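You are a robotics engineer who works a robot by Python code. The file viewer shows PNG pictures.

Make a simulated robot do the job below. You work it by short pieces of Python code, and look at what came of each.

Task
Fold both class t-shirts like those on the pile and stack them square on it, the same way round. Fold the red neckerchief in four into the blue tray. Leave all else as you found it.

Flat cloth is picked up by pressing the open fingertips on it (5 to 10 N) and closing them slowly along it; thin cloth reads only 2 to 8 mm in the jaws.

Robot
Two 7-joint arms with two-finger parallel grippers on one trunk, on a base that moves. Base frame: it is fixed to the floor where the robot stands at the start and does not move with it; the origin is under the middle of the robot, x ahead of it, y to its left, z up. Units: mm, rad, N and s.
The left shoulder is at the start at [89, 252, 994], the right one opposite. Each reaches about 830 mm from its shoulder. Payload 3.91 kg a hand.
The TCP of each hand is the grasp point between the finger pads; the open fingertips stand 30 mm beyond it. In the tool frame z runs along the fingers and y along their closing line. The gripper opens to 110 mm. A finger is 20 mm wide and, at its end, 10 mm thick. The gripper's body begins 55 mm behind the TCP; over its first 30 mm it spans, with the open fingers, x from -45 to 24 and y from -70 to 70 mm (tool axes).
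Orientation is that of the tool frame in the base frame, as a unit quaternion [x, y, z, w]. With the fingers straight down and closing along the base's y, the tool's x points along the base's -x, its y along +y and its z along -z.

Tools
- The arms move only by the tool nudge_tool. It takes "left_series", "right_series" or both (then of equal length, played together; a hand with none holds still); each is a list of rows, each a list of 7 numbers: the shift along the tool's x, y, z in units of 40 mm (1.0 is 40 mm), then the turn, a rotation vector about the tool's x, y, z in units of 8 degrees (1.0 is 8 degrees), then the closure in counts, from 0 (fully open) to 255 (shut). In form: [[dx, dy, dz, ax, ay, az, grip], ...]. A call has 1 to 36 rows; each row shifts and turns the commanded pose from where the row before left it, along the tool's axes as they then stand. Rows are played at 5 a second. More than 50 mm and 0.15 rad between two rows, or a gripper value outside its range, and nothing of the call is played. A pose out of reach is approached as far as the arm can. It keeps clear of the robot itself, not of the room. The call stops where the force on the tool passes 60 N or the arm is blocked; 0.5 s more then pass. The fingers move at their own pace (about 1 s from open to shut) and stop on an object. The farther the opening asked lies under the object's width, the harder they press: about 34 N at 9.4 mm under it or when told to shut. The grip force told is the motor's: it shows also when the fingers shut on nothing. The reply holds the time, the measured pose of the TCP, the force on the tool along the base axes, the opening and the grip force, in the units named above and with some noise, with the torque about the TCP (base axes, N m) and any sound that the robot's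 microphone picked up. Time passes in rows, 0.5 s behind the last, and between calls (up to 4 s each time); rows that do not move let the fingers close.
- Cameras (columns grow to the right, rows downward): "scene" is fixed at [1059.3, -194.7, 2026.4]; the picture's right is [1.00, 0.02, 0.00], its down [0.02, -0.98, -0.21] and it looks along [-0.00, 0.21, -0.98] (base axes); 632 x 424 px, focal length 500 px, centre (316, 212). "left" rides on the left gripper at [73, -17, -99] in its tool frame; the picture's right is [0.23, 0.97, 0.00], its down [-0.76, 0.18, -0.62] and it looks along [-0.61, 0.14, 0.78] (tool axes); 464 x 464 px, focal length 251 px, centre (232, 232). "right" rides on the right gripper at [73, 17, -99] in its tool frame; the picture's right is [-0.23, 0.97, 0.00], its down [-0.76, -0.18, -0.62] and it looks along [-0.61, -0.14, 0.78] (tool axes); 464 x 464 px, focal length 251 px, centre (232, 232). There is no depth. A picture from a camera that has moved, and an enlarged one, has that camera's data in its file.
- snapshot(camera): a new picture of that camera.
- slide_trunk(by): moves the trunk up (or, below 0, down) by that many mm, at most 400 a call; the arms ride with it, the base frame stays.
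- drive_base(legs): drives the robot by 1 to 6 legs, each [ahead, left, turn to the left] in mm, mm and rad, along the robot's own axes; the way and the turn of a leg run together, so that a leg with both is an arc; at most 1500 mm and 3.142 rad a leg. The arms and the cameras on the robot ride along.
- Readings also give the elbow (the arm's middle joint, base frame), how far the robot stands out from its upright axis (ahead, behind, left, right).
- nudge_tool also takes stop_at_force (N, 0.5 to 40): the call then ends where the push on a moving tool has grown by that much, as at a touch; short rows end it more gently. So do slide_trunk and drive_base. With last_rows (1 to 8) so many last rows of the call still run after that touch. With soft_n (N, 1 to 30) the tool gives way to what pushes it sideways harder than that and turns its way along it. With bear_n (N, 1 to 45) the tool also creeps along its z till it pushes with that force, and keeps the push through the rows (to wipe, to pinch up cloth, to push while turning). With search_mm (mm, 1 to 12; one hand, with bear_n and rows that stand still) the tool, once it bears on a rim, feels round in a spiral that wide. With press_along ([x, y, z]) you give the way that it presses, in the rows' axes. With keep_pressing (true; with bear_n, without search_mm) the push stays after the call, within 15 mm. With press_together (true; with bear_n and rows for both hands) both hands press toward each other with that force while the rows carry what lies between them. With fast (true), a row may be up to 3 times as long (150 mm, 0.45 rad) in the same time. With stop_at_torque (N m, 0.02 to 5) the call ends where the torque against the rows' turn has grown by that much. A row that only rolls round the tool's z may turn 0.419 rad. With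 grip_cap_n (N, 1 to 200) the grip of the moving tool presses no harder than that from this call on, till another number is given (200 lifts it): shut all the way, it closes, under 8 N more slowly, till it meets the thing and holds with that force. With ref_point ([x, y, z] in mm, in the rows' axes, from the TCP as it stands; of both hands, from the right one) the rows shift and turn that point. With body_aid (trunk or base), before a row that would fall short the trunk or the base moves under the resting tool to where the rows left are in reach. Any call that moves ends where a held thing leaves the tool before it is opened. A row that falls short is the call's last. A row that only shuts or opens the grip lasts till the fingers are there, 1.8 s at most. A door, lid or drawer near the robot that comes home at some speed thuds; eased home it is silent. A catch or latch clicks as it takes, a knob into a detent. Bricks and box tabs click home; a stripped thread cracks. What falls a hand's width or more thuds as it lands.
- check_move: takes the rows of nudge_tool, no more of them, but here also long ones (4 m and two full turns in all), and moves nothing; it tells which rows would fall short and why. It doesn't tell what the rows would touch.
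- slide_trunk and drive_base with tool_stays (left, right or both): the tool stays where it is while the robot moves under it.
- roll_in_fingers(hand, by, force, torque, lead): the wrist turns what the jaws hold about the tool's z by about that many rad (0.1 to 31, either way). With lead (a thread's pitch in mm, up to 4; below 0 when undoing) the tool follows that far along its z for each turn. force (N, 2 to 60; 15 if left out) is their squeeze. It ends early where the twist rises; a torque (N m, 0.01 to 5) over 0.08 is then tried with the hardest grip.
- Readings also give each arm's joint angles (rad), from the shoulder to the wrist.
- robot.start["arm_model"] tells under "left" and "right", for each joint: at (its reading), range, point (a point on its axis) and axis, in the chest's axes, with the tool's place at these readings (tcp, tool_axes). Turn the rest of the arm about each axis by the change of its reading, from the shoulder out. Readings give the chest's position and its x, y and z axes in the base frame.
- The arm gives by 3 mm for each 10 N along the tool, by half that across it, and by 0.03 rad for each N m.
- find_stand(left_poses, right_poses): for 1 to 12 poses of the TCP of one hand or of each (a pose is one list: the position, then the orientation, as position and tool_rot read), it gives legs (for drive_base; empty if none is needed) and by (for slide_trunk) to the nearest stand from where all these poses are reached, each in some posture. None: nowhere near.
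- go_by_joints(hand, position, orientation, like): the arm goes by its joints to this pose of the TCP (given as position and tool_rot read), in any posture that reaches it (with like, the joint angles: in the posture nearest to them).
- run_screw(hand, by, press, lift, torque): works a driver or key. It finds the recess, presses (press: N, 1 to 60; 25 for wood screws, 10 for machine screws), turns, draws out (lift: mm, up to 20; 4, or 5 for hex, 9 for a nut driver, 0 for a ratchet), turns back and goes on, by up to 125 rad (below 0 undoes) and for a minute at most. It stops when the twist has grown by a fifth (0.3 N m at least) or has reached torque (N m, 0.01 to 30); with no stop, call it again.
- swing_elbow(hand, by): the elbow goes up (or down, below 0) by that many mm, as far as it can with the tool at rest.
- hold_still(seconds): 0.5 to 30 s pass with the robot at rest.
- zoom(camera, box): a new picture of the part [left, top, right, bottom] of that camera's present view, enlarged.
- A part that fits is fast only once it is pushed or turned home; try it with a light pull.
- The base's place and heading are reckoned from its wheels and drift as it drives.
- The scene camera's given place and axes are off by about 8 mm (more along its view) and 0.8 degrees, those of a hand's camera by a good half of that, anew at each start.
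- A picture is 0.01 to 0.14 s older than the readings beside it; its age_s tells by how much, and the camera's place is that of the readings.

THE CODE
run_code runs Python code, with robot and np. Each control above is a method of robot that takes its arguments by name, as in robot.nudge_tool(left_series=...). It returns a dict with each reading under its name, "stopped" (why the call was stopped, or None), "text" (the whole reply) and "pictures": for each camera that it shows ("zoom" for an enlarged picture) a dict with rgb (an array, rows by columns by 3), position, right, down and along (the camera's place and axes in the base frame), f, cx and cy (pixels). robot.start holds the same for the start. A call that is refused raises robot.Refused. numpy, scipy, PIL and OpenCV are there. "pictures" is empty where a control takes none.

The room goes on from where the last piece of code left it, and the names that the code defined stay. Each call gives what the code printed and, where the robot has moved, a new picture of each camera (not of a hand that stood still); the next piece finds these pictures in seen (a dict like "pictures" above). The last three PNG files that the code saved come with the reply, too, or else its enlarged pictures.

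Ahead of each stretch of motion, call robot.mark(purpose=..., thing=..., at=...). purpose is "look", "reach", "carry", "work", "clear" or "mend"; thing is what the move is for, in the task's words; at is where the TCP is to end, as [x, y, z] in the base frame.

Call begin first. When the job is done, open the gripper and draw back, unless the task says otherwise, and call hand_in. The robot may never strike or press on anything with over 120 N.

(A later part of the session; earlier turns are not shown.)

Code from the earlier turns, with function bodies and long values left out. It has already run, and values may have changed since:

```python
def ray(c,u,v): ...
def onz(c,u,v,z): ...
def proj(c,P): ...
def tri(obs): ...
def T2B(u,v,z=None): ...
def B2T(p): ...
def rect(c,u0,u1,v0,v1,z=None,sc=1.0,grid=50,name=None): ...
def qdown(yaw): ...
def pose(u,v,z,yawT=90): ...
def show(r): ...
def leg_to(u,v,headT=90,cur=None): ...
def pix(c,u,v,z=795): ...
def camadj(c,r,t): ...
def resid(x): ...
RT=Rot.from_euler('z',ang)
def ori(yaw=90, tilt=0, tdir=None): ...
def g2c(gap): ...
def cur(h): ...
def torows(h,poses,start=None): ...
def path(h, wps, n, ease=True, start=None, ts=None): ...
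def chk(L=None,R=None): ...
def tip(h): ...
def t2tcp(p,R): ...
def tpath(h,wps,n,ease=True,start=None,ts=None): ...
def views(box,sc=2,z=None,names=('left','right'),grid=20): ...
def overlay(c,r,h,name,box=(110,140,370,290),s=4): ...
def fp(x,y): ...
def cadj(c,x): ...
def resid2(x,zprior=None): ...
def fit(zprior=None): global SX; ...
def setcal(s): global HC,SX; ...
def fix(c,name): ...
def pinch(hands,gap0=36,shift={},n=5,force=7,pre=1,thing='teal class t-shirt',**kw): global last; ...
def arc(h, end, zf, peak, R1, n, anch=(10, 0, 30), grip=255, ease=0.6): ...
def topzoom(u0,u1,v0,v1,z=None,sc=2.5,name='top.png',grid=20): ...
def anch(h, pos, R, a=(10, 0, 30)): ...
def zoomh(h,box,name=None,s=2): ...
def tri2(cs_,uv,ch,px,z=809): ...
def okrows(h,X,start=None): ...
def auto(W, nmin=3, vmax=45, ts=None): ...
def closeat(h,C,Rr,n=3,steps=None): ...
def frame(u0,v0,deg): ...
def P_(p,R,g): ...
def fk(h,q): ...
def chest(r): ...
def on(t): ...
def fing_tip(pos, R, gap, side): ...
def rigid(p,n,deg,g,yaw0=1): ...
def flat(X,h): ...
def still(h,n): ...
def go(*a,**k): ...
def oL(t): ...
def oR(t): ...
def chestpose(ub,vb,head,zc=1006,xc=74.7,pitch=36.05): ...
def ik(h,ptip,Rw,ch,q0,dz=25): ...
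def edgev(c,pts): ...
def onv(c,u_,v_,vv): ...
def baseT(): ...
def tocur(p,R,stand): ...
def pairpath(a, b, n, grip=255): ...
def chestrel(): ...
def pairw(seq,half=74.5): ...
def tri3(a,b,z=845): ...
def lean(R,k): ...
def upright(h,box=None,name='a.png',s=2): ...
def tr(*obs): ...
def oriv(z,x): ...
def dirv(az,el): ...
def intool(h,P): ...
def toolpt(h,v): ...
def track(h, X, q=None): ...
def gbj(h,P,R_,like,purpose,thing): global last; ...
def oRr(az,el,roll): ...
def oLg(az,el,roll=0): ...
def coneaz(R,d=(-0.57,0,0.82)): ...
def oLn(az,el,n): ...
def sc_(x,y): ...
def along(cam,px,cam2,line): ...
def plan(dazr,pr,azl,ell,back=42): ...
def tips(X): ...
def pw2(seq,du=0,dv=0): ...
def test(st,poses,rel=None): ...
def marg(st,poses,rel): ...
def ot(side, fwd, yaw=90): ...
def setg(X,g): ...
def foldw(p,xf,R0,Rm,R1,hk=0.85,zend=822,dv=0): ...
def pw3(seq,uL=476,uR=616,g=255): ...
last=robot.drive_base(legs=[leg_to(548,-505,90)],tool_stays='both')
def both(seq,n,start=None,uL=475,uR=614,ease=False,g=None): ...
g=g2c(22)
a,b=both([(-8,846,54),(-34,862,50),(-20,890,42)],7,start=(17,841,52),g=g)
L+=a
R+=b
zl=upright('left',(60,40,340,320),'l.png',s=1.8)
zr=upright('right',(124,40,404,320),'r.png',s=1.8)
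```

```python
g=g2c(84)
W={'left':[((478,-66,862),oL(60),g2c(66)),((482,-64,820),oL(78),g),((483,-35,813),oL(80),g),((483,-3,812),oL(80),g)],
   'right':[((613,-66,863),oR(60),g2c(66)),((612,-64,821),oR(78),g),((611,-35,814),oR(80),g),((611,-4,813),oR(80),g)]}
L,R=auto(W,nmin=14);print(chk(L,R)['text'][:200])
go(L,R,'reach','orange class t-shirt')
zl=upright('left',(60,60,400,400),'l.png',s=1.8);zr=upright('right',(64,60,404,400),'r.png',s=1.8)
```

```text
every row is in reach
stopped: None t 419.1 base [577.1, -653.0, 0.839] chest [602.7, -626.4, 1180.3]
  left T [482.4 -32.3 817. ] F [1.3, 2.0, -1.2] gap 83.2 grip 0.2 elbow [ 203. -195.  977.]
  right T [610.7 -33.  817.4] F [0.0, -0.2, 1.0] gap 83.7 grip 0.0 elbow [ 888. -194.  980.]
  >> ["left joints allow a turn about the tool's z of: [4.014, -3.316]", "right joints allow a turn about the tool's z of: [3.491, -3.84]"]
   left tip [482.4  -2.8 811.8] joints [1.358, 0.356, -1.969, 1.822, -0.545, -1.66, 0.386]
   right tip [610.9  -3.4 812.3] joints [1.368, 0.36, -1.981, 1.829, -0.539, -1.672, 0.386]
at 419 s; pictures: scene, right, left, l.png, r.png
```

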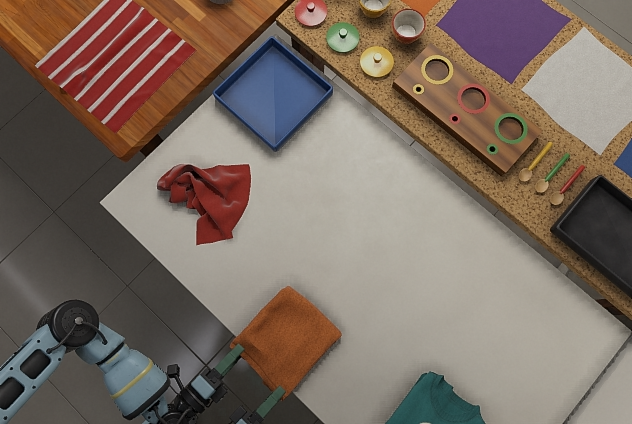

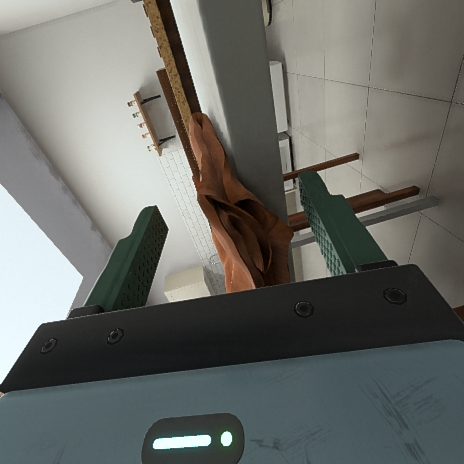

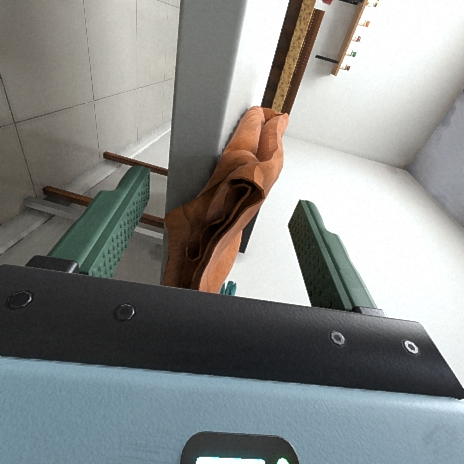

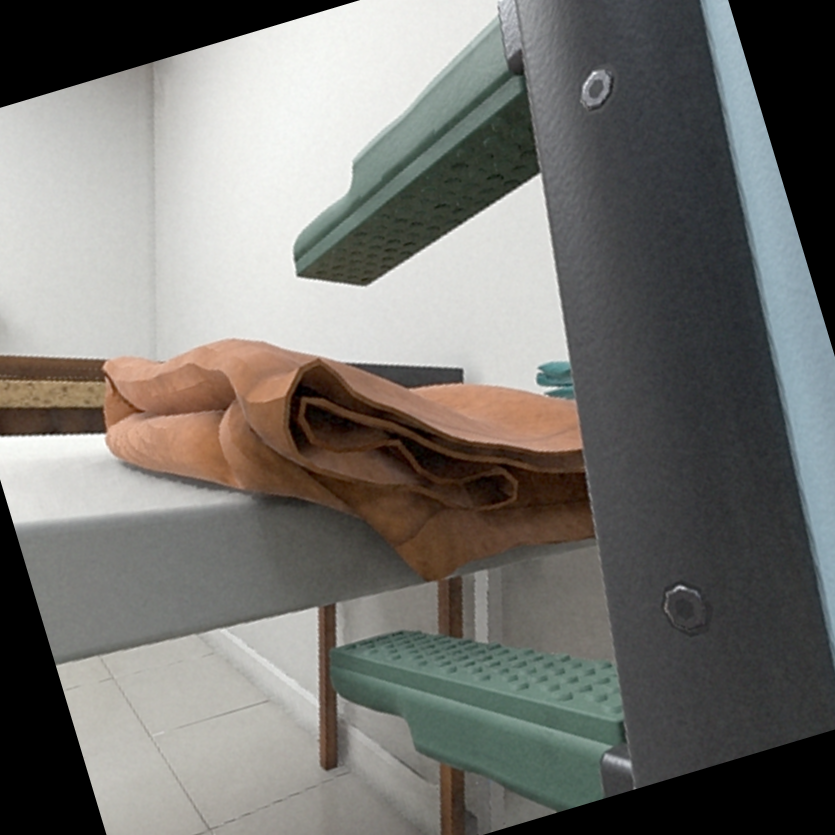

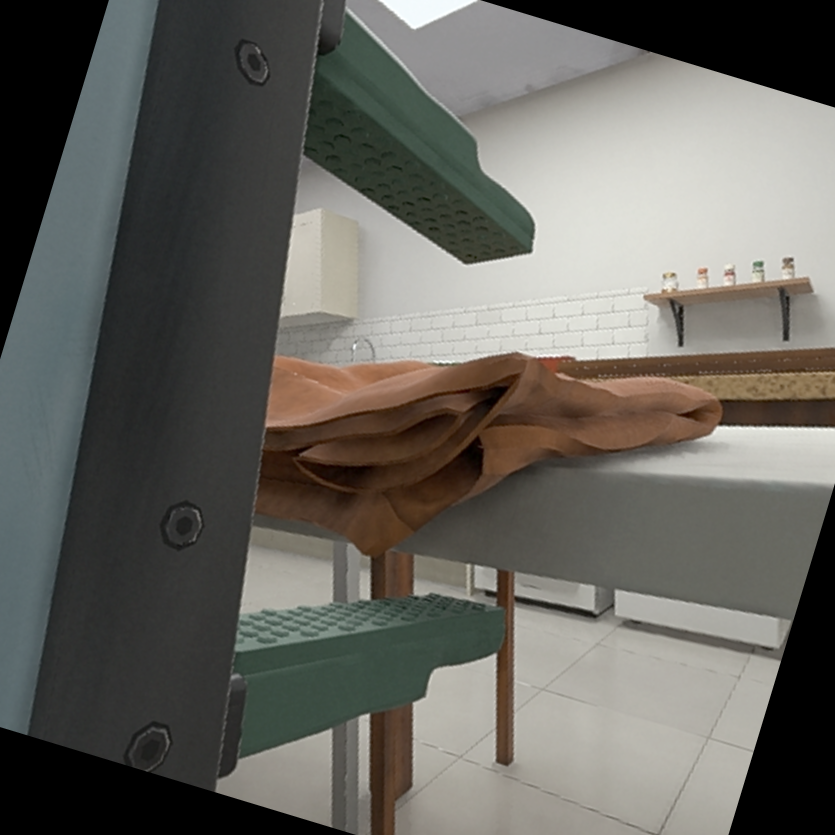

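```python
(pl,RL0),(pr,RR0)=cur('left'),cur('right')
gs=[g2c(x) for x in(68,52,38,26,16)]+[255]*2
go([(pl,RL0,x) for x in gs],[(pr,RR0,x) for x in gs],'work','orange class t-shirt')
zl=upright('left',(130,110,330,310),'l.png',s=1.5);zr=upright('right',(130,110,330,310),'r.png',s=1.5)
ST=(515,-195,50)
W=pairw([(929,30,1085,18,1)],half=64.3);a=tocur(*W['left'][0][:2],ST);b=tocur(*W['right'][0][:2],ST);print(np.round(a[0]),np.round(b[0]))
```

```text
stopped: None t 426.4 base [577.1, -653.0, 0.839] chest [602.7, -626.5, 1180.3]
  left T [482.4 -32.2 817.1] F [1.3, 2.0, -1.0] gap 6.9 grip 4.3 elbow [ 203. -195.  977.]
  right T [610.8 -33.1 818.2] F [0.2, 0.3, 1.3] gap 7.4 grip 6.5 elbow [ 888. -194.  980.]
  >> ["left joints allow a turn about the tool's z of: [4.014, -3.316]", "right joints allow a turn about the tool's z of: [3.491, -3.84]"]
   left tip [482.4  -2.6 811.9] joints [1.358, 0.356, -1.967, 1.822, -0.545, -1.66, 0.386]
   right tip [611.   -3.5 813.1] joints [1.368, 0.361, -1.979, 1.831, -0.539, -1.672, 0.386]
[ 669. -111. 1085.] [ 766.  -27. 1086.]
at 426 s; pictures: scene, right, left, l.png, r.png
```

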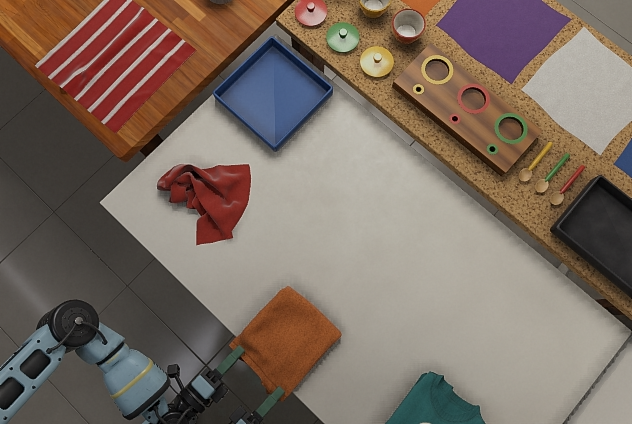

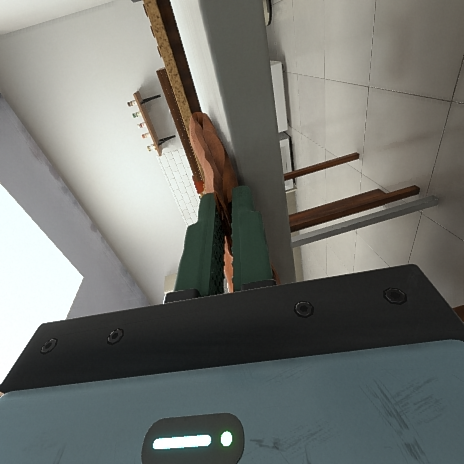

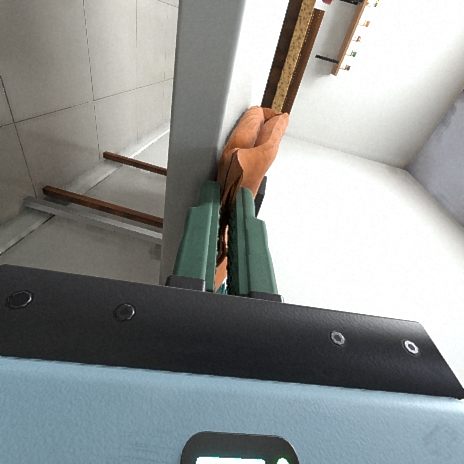

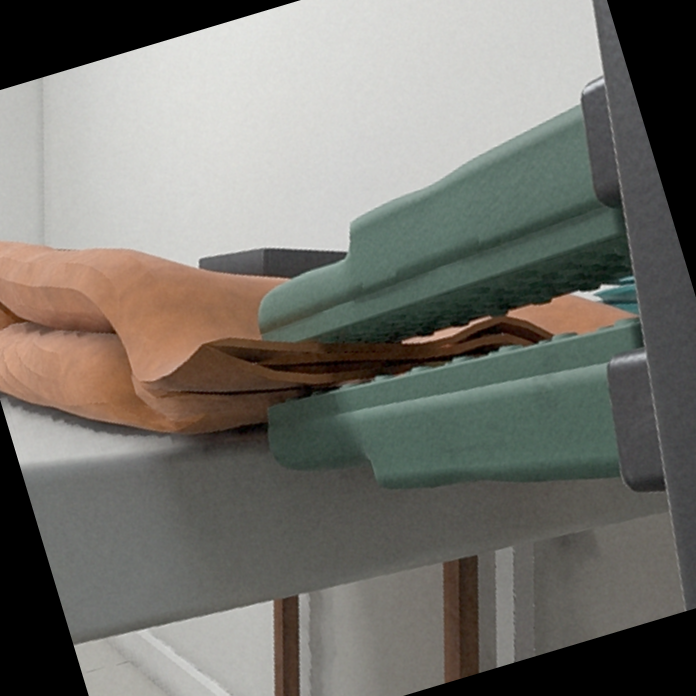

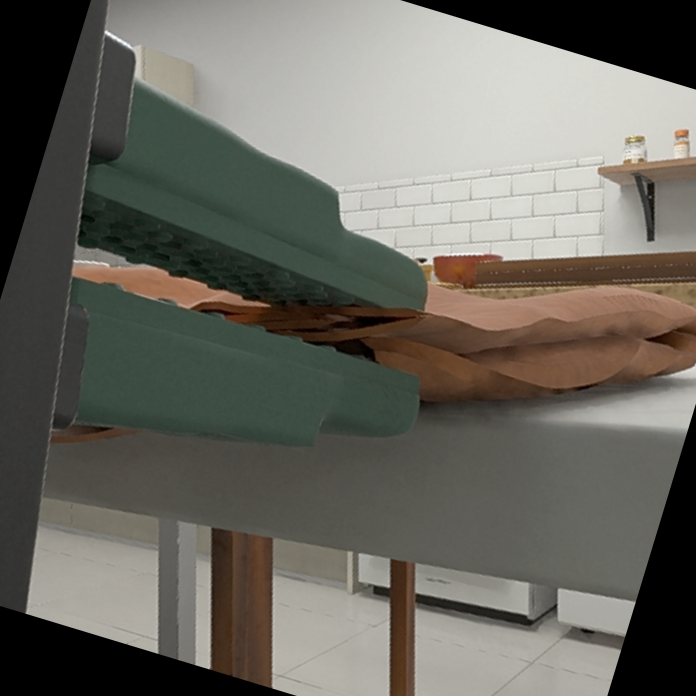

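```python
W=pw3([(8,860,70),(40,950,52),(62,1030,34)],482.5,611)
L,R=auto(W,nmin=13);go(L,R,'carry','orange class t-shirt')
cl=upright('left',name='l.png',s=1.6);cr=upright('right',name='r.png',s=1.6)
L,R=pairpath(a,b,18);print(okrows('left',L),okrows('right',R),chk(L,R)['text'][:300])
```

```text
stopped: None t 429.4 base [577.1, -653.0, 0.839] chest [602.8, -626.4, 1179.9]
  left T [ 483.7   43.8 1054.4] F [0.6, 1.3, -0.6] gap 6.7 grip 4.6 elbow [ 191. -134. 1137.]
  right T [ 611.6   45.  1055.8] F [0.3, -0.1, 0.4] gap 7.4 grip 6.6 elbow [ 904. -137. 1146.]
  >> ["left joints allow a turn about the tool's z of: [2.967, -3.665]", "right joints allow a turn about the tool's z of: [3.665, -2.967]"]
   left tip [ 484.    60.7 1029.6] joints [1.838, 0.394, -1.292, 1.85, 0.915, -1.695, -0.264]
   right tip [ 611.4   61.7 1030.9] joints [1.869, 0.415, -1.323, 1.85, 0.949, -1.667, -0.255]
True True left hand would fall short: row 17 (row 17: the arm would meet the robot's body; short by 8.0 mm and 0.017 rad; no clear posture reaches the last pose from here; it does with the base 71.0 mm ahead and -71.0 to the left; with body_aid the robot looks for a place from which the rows are in reach)
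at 431 s; pictures: scene, right, left, l.png, r.png
```

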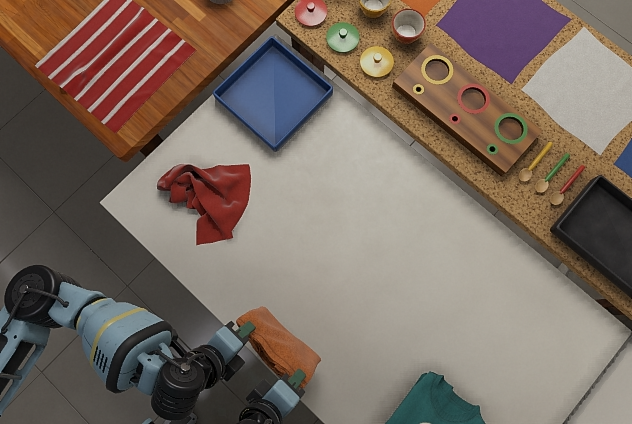

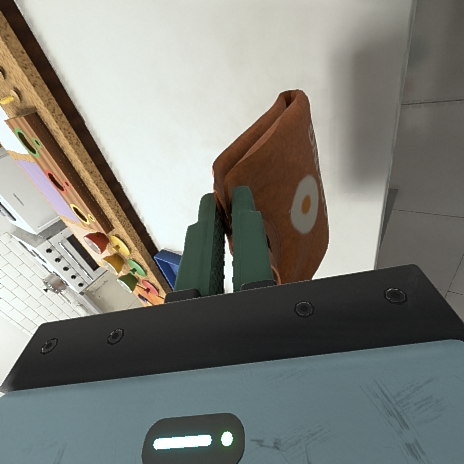

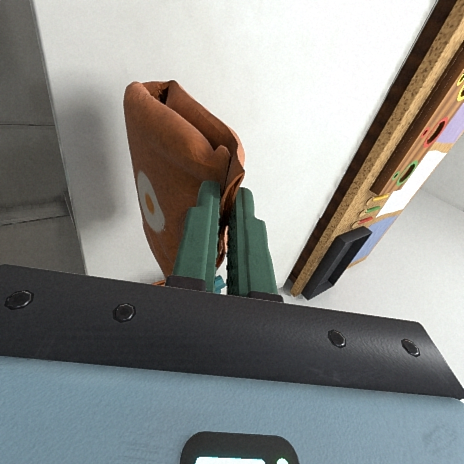

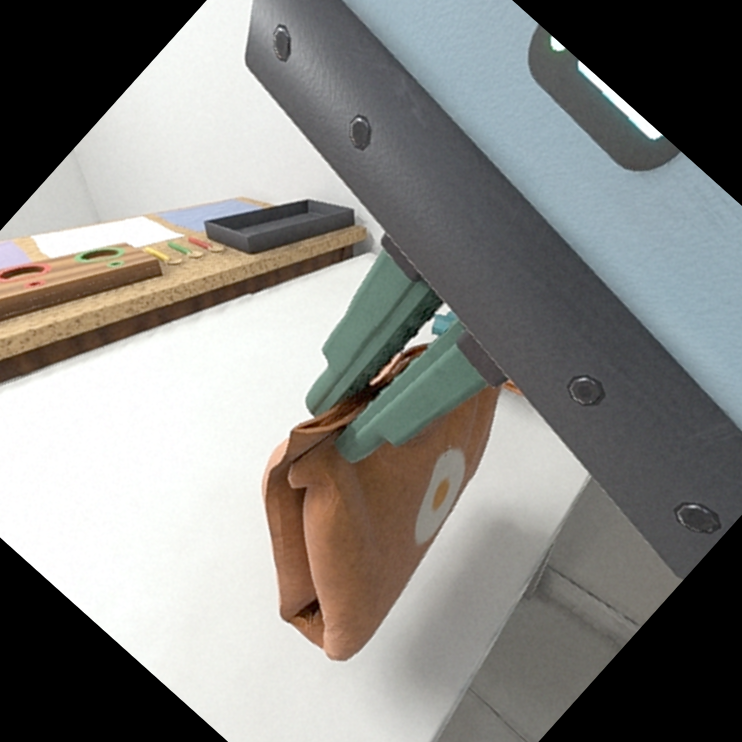

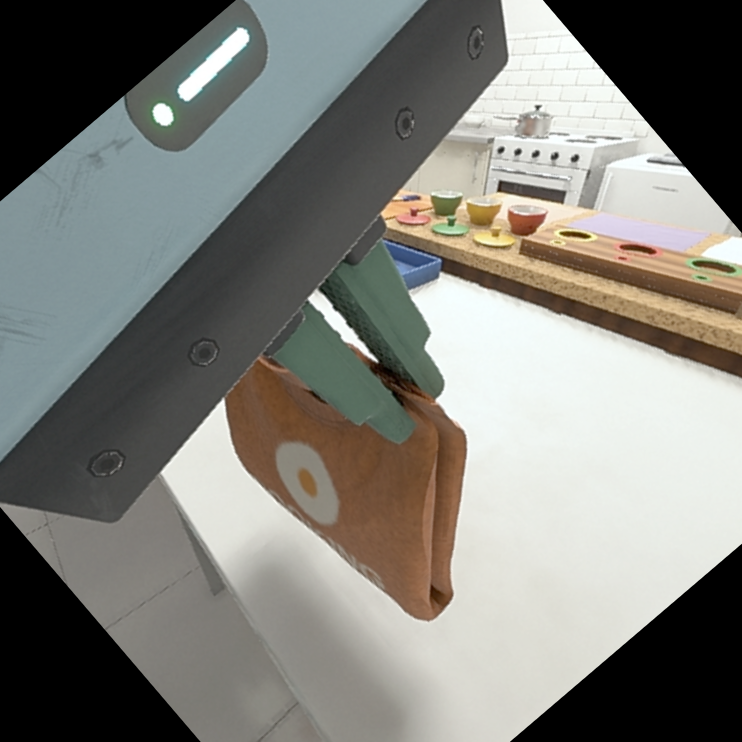

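```python
for c,px,u in((cl,(338,660),(455,465)),(cr,(428,620),(625,635))):
    p,d=ray(c,*px);d=RT.inv().apply(d);p=B2T(p);print([np.round(p+d*(x-p[0])/d[0]) for x in u])
SEQ=[(929,36,1078,14,1),(926,72,1036,10,1),(924,130,988,3,1),(923,178,952,-3,1),(923,222,898,-8,1),(923,250,900,-4,1)]
def trystand(ST,seq):
    W=pairw(seq,half=64.3);Wc={h:[(*tocur(p,R_,ST),g) for p,R_,g in W[h]] for h in W}
    L,R=pairpath(Wc['left'][0][:2],Wc['right'][0][:2],16)
    L+=tpath('left',Wc['left'][1:],14,start=Wc['left'][0][:2]);R+=tpath('right',Wc['right'][1:],14,start=Wc['right'][0][:2])
    t=chk(L,R)['text'][:140];chs=chestpose(*ST,**chestrel())
    e=[round(ik('right',p,R_,chs,np.array([2,0.6,-1.7,1.8,1.3,-1.3,-0.8]))[2][3][0]) for p,R_,g in W['right']]
    return t,e
for ST in [(515,-195,50),(530,-195,48),(540,-195,50),(520,-195,45),(545,-195,45)]: print(ST,trystand(ST,SEQ))
```

```text
[array([455.,  41., 915.]), array([465.,  55., 869.])]
[array([625.,  85., 839.]), array([635.,  68., 881.])]
(515, -195, 50) ('every row is in reach', [1067, 1067, 1048, 1011, 944, 920])
(530, -195, 48) ('every row is in reach', [1077, 1076, 1054, 1016, 944, 916])
(540, -195, 50) ('every row is in reach', [1092, 1091, 1070, 1034, 973, 954])
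(520, -195, 45) ('right hand would fall short: row 29, 30 (row 29: the arm is stretched; short by 6.0 mm and 0.017 rad; the last pose is in reach with the tru', [1060, 1058, 1034, 990, 885, 865])
(545, -195, 45) ('every row is in reach', [1084, 1081, 1056, 1014, 931, 880])
at 431 s; pictures: scene
```

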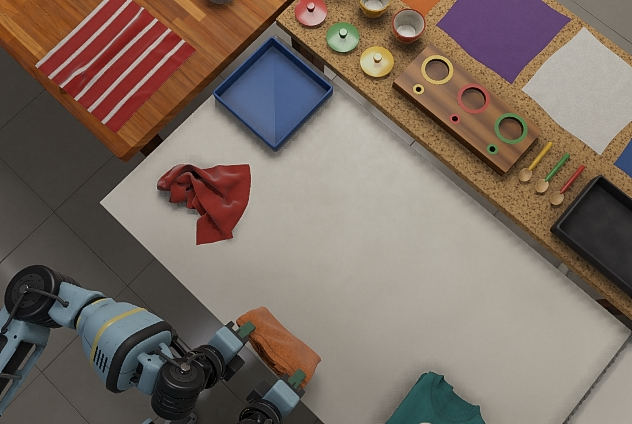

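```python
ST=(515,-195,50)
W=pairw(SEQ[:1],half=64.3);a=tocur(*W['left'][0][:2],ST);b=tocur(*W['right'][0][:2],ST)
L,R=pairpath(a,b,16);go(L,R,'carry','orange class t-shirt')
lg=leg_to(*ST);b0=baseT();e=B2T(last['right_elbow'])[:2]-b0[:2];mx=0
p=np.array(b0[:2]);th=np.radians(b0[2]-90);N=50
for k in range(N):
    c_,s2=np.cos(th+np.pi/2),np.sin(th+np.pi/2);p=p+np.array([c_*lg[0]-s2*lg[1],s2*lg[0]+c_*lg[1]])/N;th+=lg[2]/N
    a_=th-np.radians(b0[2]-90);mx=max(mx,p[0]+np.cos(a_)*e[0]-np.sin(a_)*e[1])
print('elbow max u',round(mx),p);assert mx<1088
robot.mark(purpose='carry',thing='orange class t-shirt',at=[float(x) for x in T2B(993,30,1108)])
last=robot.drive_base(legs=[lg]);show(last);print(baseT(),tip('left')[0],tip('right')[0])
cl=upright('left',name='l.png',s=2);cr=upright('right',name='r.png',s=2)
```

```text
stopped: None t 435.2 base [577.1, -653.0, 0.839] chest [602.1, -627.0, 1182.9]
  left T [ 670.2 -110.6 1106.3] F [-0.3, 0.7, -0.1] gap 6.7 grip 4.7 elbow [ 392. -149. 1275.]
  right T [ 766.9  -28.9 1108. ] F [0.1, 0.2, 0.2] gap 7.3 grip 6.1 elbow [1036. -220. 1175.]
  >> ["left joints allow a turn about the tool's z of: [3.665, 0.0]", "right joints allow a turn about the tool's z of: [4.189, -1.745]"]
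   left tip [ 665.4 -105.  1077.2] joints [2.285, -0.215, -1.527, 1.428, 1.703, -1.768, 0.778]
   right tip [ 762.5  -23.3 1078.9] joints [1.913, 0.88, -1.129, 1.967, 1.595, -1.73, -1.203]
elbow max u 1075 [ 512.83931899 -195.19890125]
stopped: None t 438.2 base [755.9, -403.9, 0.157] chest [793.1, -396.8, 1182.8]
  left T [ 858.5   29.2 1105.8] F [0.2, 0.5, 0.1] gap 6.7 grip 4.9 elbow [ 618.  173. 1275.]
  right T [ 984.8   31.7 1107.6] F [-0.2, -0.2, 0.8] gap 7.3 grip 5.7 elbow [1074. -285. 1175.]
(np.float64(510.9023566667019), np.float64(-201.62396018262984), np.float64(50.6659377791976)) [ 858.26195831   36.52025713 1076.71385981] [ 984.87355374   38.94013921 1078.49328759]
at 439 s; pictures: scene, right, left, l.png, r.png
```

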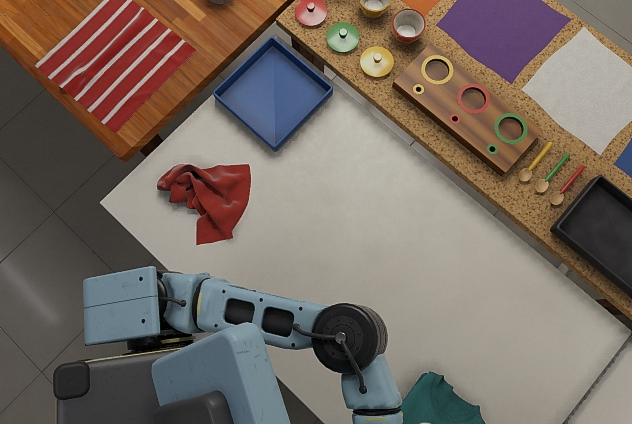

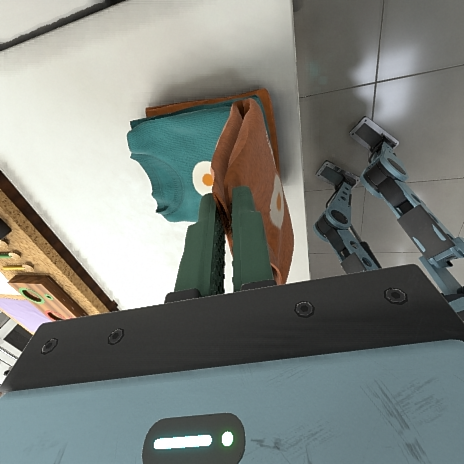

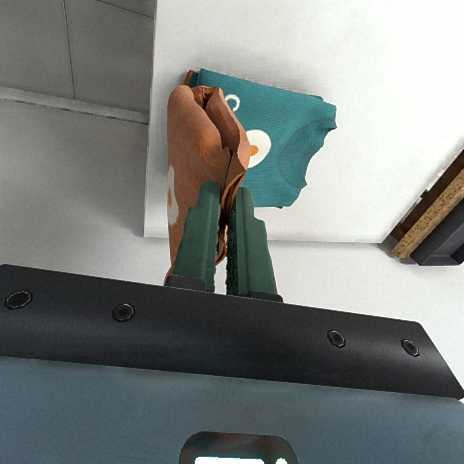

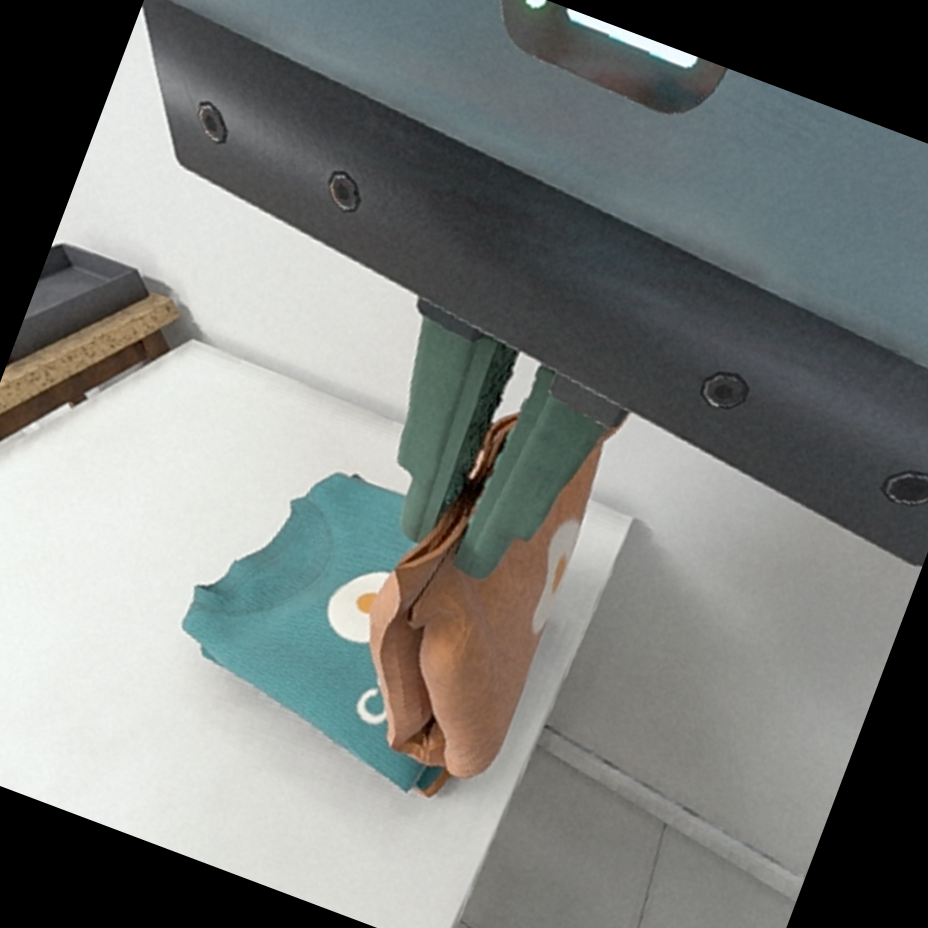

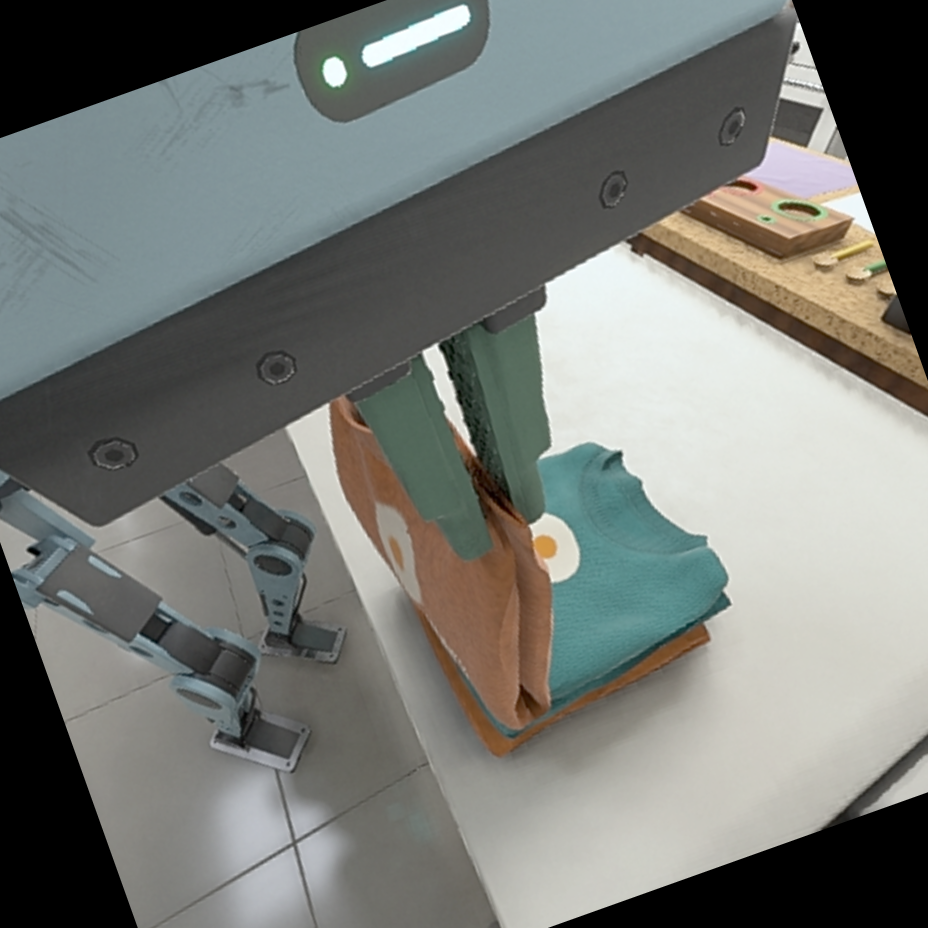

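```python
zl=upright('left',(150,40,370,260),'l.png',s=2);zr=upright('right',(100,60,320,280),'r.png',s=2)
print('yolk',tr((cl,367,603),(cr,545,547)))
print('collar L',tr((cl,195,586),(cr,622,452)),'collar R',tr((cl,292,501),(cr,707,537)))
```

```text
yolk (array([900. , 141.8, 871. ]), [3.6, 3.6])
collar L (array([846.2, 260.9, 870.1]), [5.0, 5.0]) collar R (array([947.6, 266.8, 860.3]), [5.7, 5.7])
at 439 s; pictures: l.png, r.png
```

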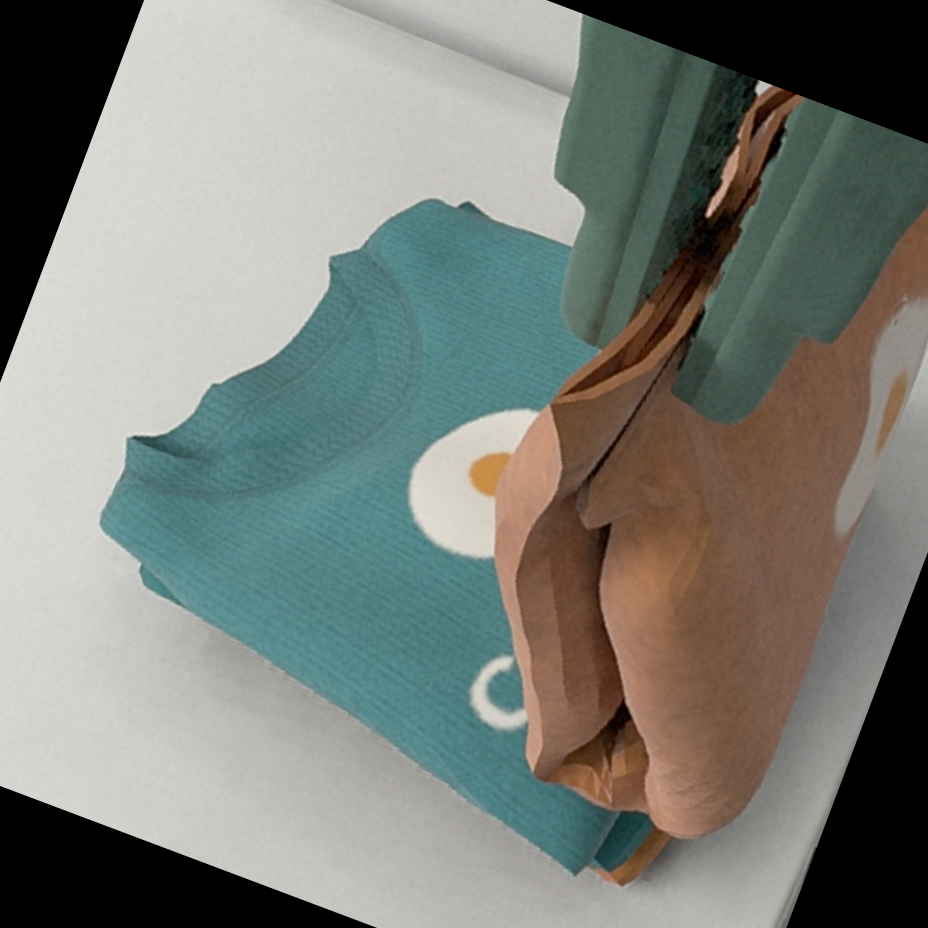

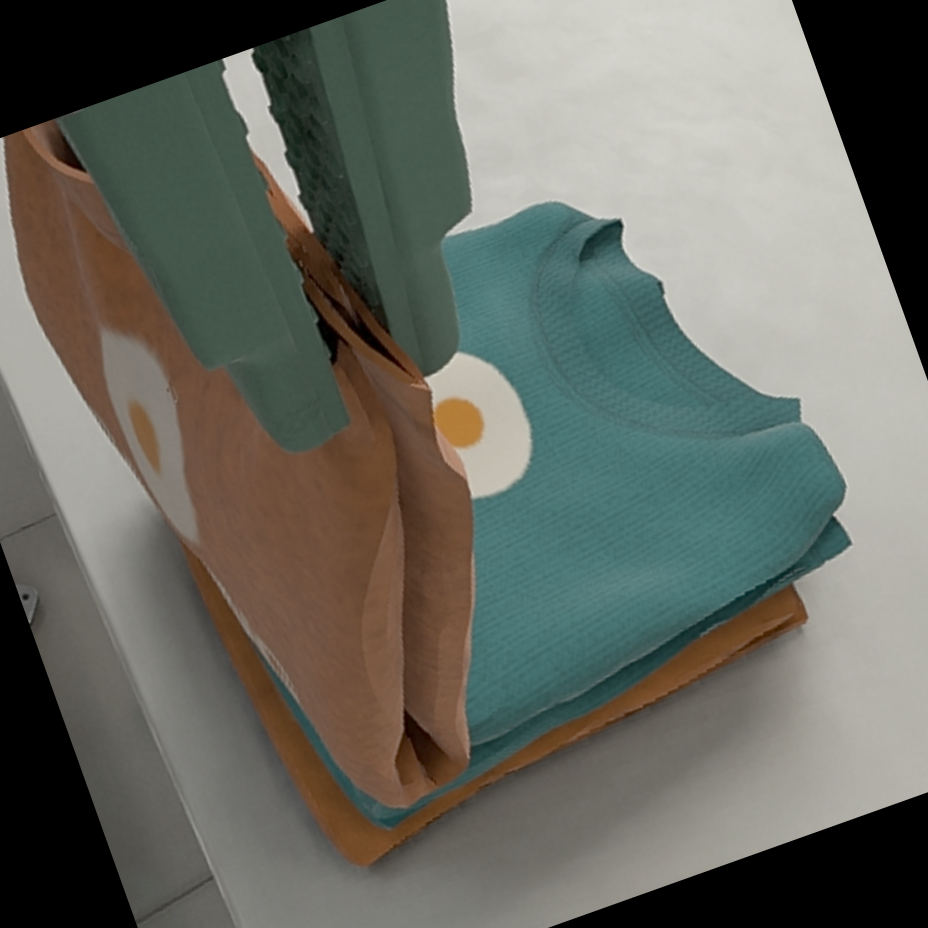

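```python
def U_(c,px,z): return np.round(B2T(onz(c,*px,z)),1)
print('yolk',tr((zl,493,474),(zr,459,422)),U_(zl,(493,474),871),U_(zr,(459,422),871))
print('L cam: teal top front-left',U_(zl,(576,873),858),' left edge',U_(zl,(400,745),858),U_(zl,(200,615),858),' shoulder',U_(zl,(101,522),862),' orig teal FL',U_(zl,(606,869),828),' orange FL',U_(zl,(622,884),812))
print('R cam: orange FR',U_(zr,(365,865),812),' orange BR',U_(zr,(806,622),810),' orig teal FR',U_(zr,(388,828),828),' teal right edge',U_(zr,(480,742),858),U_(zr,(700,615),858),U_(zr,(845,490),862),U_(zr,(851,543),845))
print('table edge',U_(cl,(545,722),804.5),U_(cl,(458,915),804.5),U_(cr,(430,765),806),U_(cr,(505,920),806))
for c,px in((zl,(690,838)),(zl,(540,778)),(zr,(400,808)),(zr,(466,765))): print([U_(c,px,z) for z in(895,905,915)])
```

```text
yolk (array([900.1, 141.2, 872.6]), [3.7, 3.7]) [900.  137.8 871. ] [898.5 146.1 871. ]
L cam: teal top front-left [822.5  49.3 858. ]  left edge [821.9 112.2 858. ] [817.7 192.7 858. ]  shoulder [821.5 243.2 862. ]  orig teal FL [831.2  47.7 828. ]  orange FL [832.5  43.8 812. ]
R cam: orange FR [998.2  51.7 812. ]  orange BR [1003.8  242.2  810. ]  orig teal FR [995.3  60.9 828. ]  teal right edge [993.3  92.7 858. ] [993.4 181.4 858. ] [982.4 258.2 862. ] [995.  256.6 845. ]
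table edge [915.2  -1.7 804.5] [793.8  -2.2 804.5] [979.6   6.9 806. ] [1071.8   12.6  806. ]
[array([839. ,  22.8, 895. ]), array([837.2,  21.6, 905. ]), array([835.4,  20.5, 915. ])]
[array([830.5,  62.7, 895. ]), array([829. ,  60.2, 905. ]), array([827.5,  57.7, 915. ])]
[array([1005.4,   53.2,  895. ]), array([1007.3,   51.1,  905. ]), array([1009.3,   49. ,  915. ])]
[array([1004.4,   74.7,  895. ]), array([1006.4,   71.9,  905. ]), array([1008.4,   69.1,  915. ])]
at 439 s; pictures: none, as the robot has not moved
```

```python
W=pairw([(915,42,1062,13,-1),(914,52,1046,12,-1.5),(913.5,84,1022,9,-1),(913,136,980,3,0),(913,180,946,-3,0.5),(913,214,906,-8,0.5)],half=63.8)
L,R=auto(W,nmin=18);go(L,R,'carry','orange class t-shirt')
cl=upright('left',name='l.png',s=2);cr=upright('right',name='r.png',s=2)
```

```text
stopped: None t 443.1 base [756.1, -403.7, 0.155] chest [792.9, -396.7, 1182.3]
  left T [848.6 217.2 936.2] F [-0.9, 0.3, 0.5] gap 6.7 grip 5.1 elbow [ 542.  273. 1145.]
  right T [976.3 217.8 937.3] F [-0.3, -0.2, 1.2] gap 7.3 grip 5.9 elbow [ 957.  -65. 1129.]
  >> ["left joints allow a turn about the tool's z of: [3.142, -2.793]", "right joints allow a turn about the tool's z of: [4.538, -1.396]"]
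   left tip [848.7 213.1 906.5] joints [1.883, 0.157, -1.59, 1.239, 1.634, -1.484, 0.197]
   right tip [976.3 213.7 907.6] joints [1.817, 0.113, -1.401, 0.841, 1.36, -1.717, -1.55]
at 444 s; pictures: scene, right, left, l.png, r.png
```

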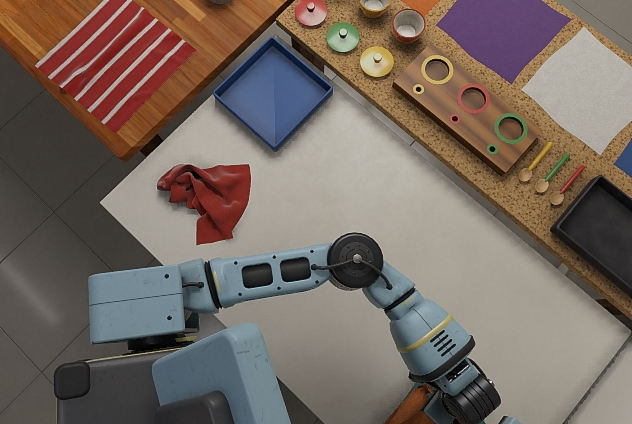

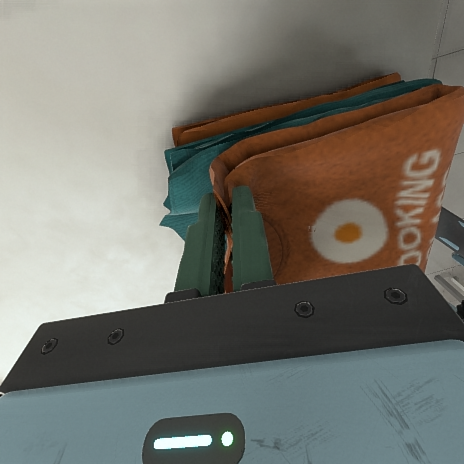

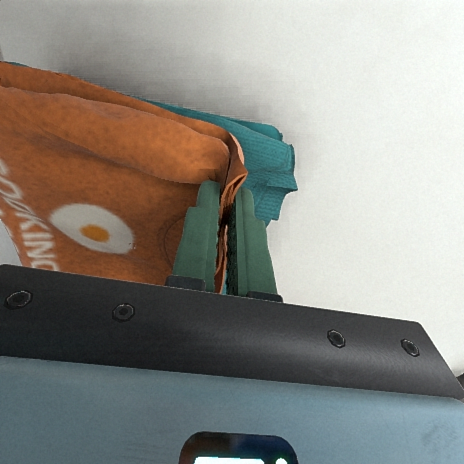

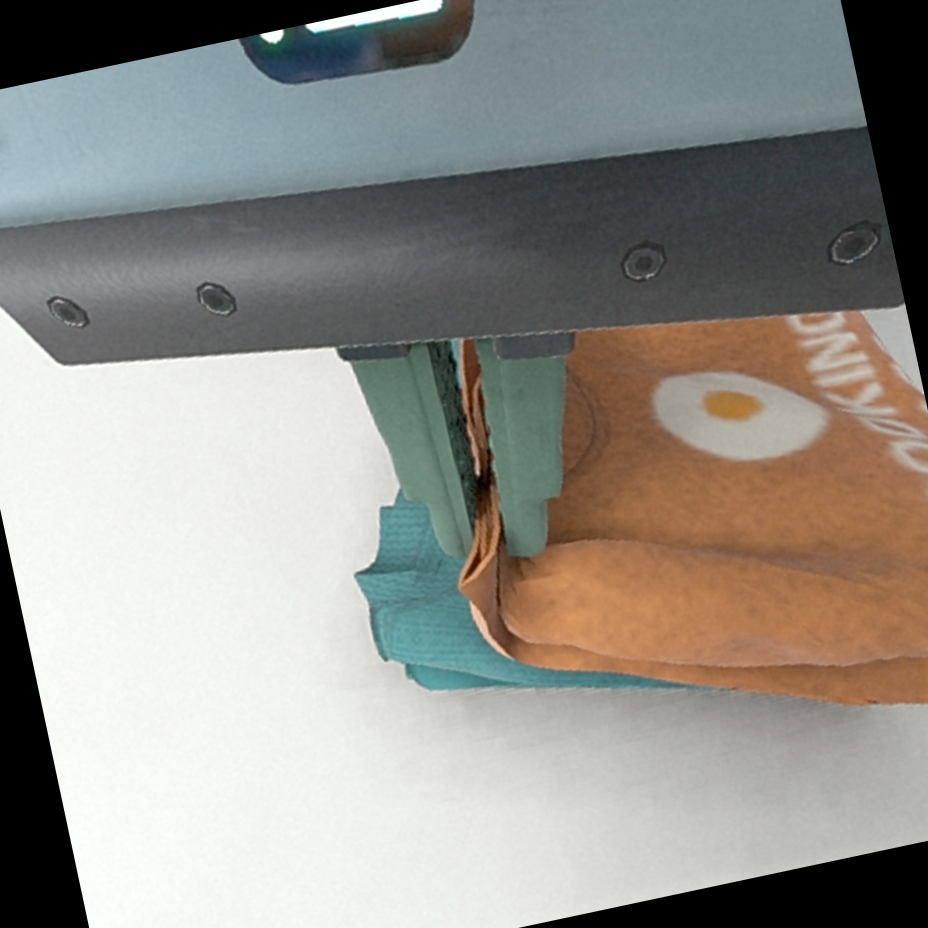

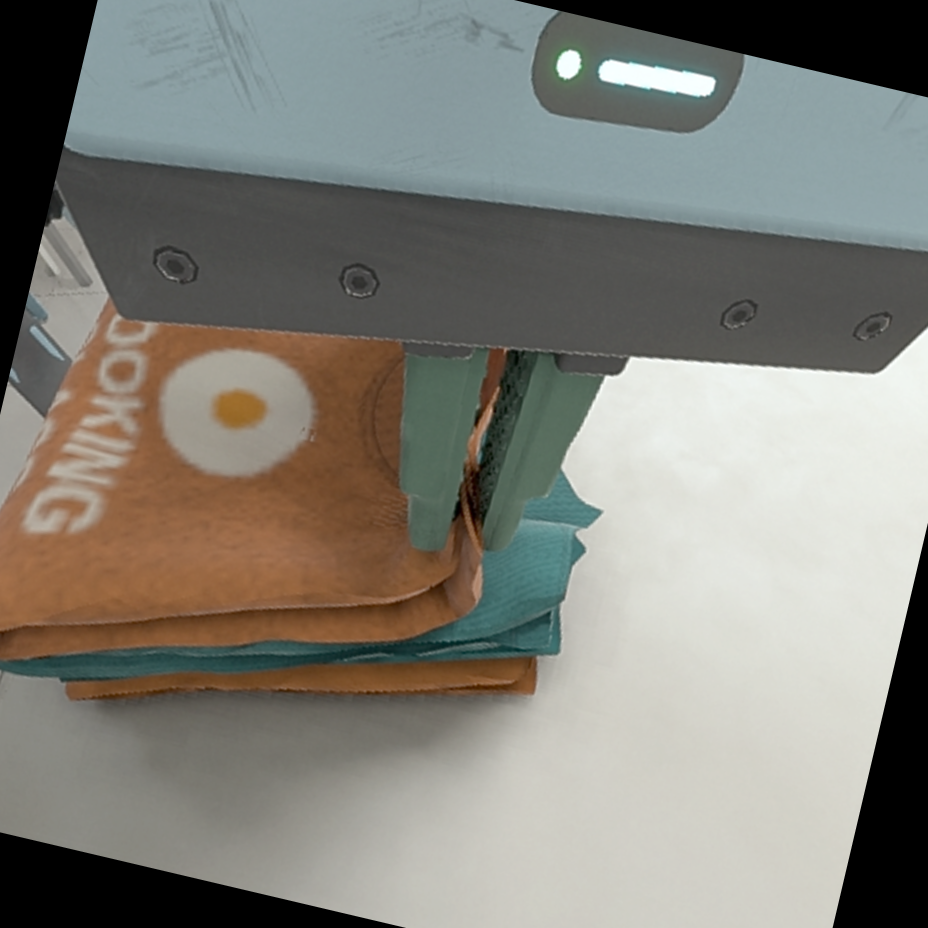

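```python
rl=fix(robot.snapshot(camera='left')['pictures']['left'],'left');rr=fix(robot.snapshot(camera='right')['pictures']['right'],'right')
zr=zoomh('right',(344,40,464,160),'r.png',s=1.6);zl=zoomh('left',(0,30,160,190),'l.png',s=1.6)
print('yolk',tr((cl,733,405),(cr,239,408)),'teal collar L',tr((cl,356,575),(cr,563,472)),'R',tr((cl,381,506),(cr,603,512)))
print('R: orange upper edge',[U_(cr,p,895) for p in[(10,630),(200,615),(400,598)]],'orange lower',[U_(cr,p,878) for p in[(10,658),(200,645),(400,640)]],'teal',[U_(cr,p,858) for p in[(10,672),(200,660),(450,650)]])
print('L: orange upper edge',[U_(cl,p,897) for p in[(920,657),(720,665),(540,642)]],'orange lower',[U_(cl,p,876) for p in[(920,703),(740,688),(540,666)]],'teal',[U_(cl,p,860) for p in[(700,688),(560,680),(400,660)]])
print('crease silhouette R',[U_(cr,p,897) for p in[(5,500),(60,400),(110,305)]],'L',[U_(cl,p,897) for p in[(865,320),(925,400)]])
```

```text
yolk (array([914.1, 126.4, 895.5]), [2.2, 2.2]) teal collar L (array([879.9, 279.6, 794.7]), [0.5, 0.5]) R (array([917.6, 282.2, 806.9]), [11.1, 11.1])
R: orange upper edge [array([1001.3,   82.1,  895. ]), array([999.5, 135.9, 895. ]), array([997.1, 194.8, 895. ])] orange lower [array([1003.7,   71.3,  878. ]), array([1002.6,  129.7,  878. ]), array([1004.1,  193.3,  878. ])] teal [array([1001.9,   56.4,  858. ]), array([1001. ,  121.1,  858. ]), array([1001.9,  208.9,  858. ])]
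L: orange upper edge [array([823.3,  97.8, 897. ]), array([817. , 151.1, 897. ]), array([819.3, 198.2, 897. ])] orange lower [array([817.4,  85.9, 876. ]), array([817.4, 136.9, 876. ]), array([819. , 195.7, 876. ])] teal [array([820.8, 141.9, 860. ]), array([819.7, 187.2, 860. ]), array([821.8, 240.5, 860. ])]
crease silhouette R [array([956.5,  60. , 897. ]), array([909. ,  57.9, 897. ]), array([846.1,  54. , 897. ])] L [array([970.9,  54.4, 897. ]), array([922.1,  51.4, 897. ])]
at 444 s; pictures: r.png, l.png
```

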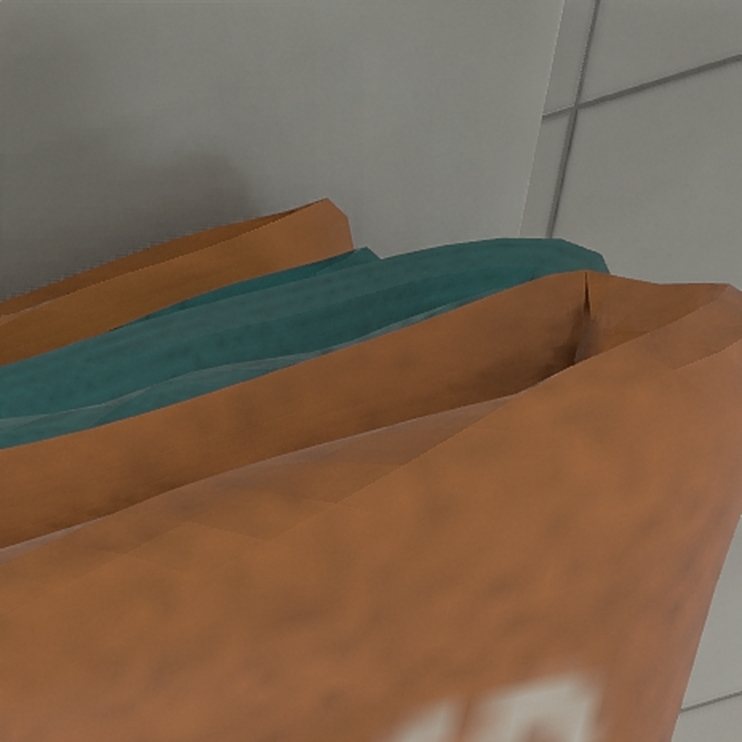

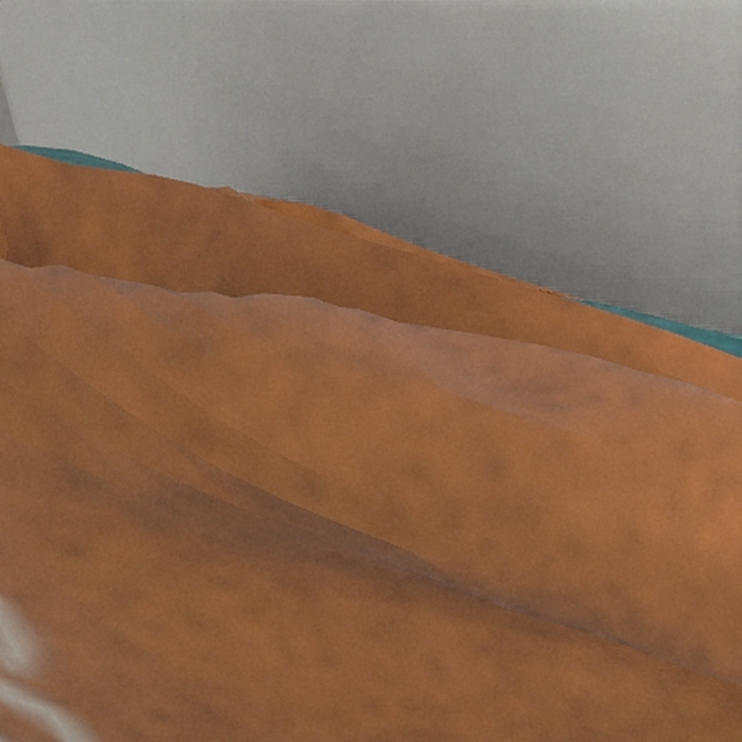

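```python
print([U_(zr,(730,285),z) for z in(885,895)],[U_(zr,(590,245),z) for z in(850,860)],U_(zr,(330,200),812))
def pw4(seq,n,start,g):
    W=pairw(seq,half=63.8);S_=pairw([start],half=63.8)
    return [setg(tpath(h,W[h],n,start=S_[h][0][:2],ease=False),g) for h in('left','right')]
W=pairw([(913,222,899,-9,0.5)],half=63.8);L,R=auto(W,nmin=3)
g=g2c(28);L+=[(L[-1][0],L[-1][1],g)];R+=[(R[-1][0],R[-1][1],g)]
a,b=pw4([(913,245,901,-3,0.5),(913,272,905,5,0.5),(912,290,935,12,0.5),(908,292,975,14,0.5)],10,(913,222,899,-9,0.5),g);L+=a;R+=b
print(chk(L,R)['text'][:300])
```

```text
[array([1000.5,   56.6,  885. ]), array([1004.2,   66.6,  895. ])] [array([996.8,  41.4, 850. ]), array([1000. ,   50.3,  860. ])] [1000.1   47.5  812. ]
every row is in reach
at 444 s; pictures: scene
```

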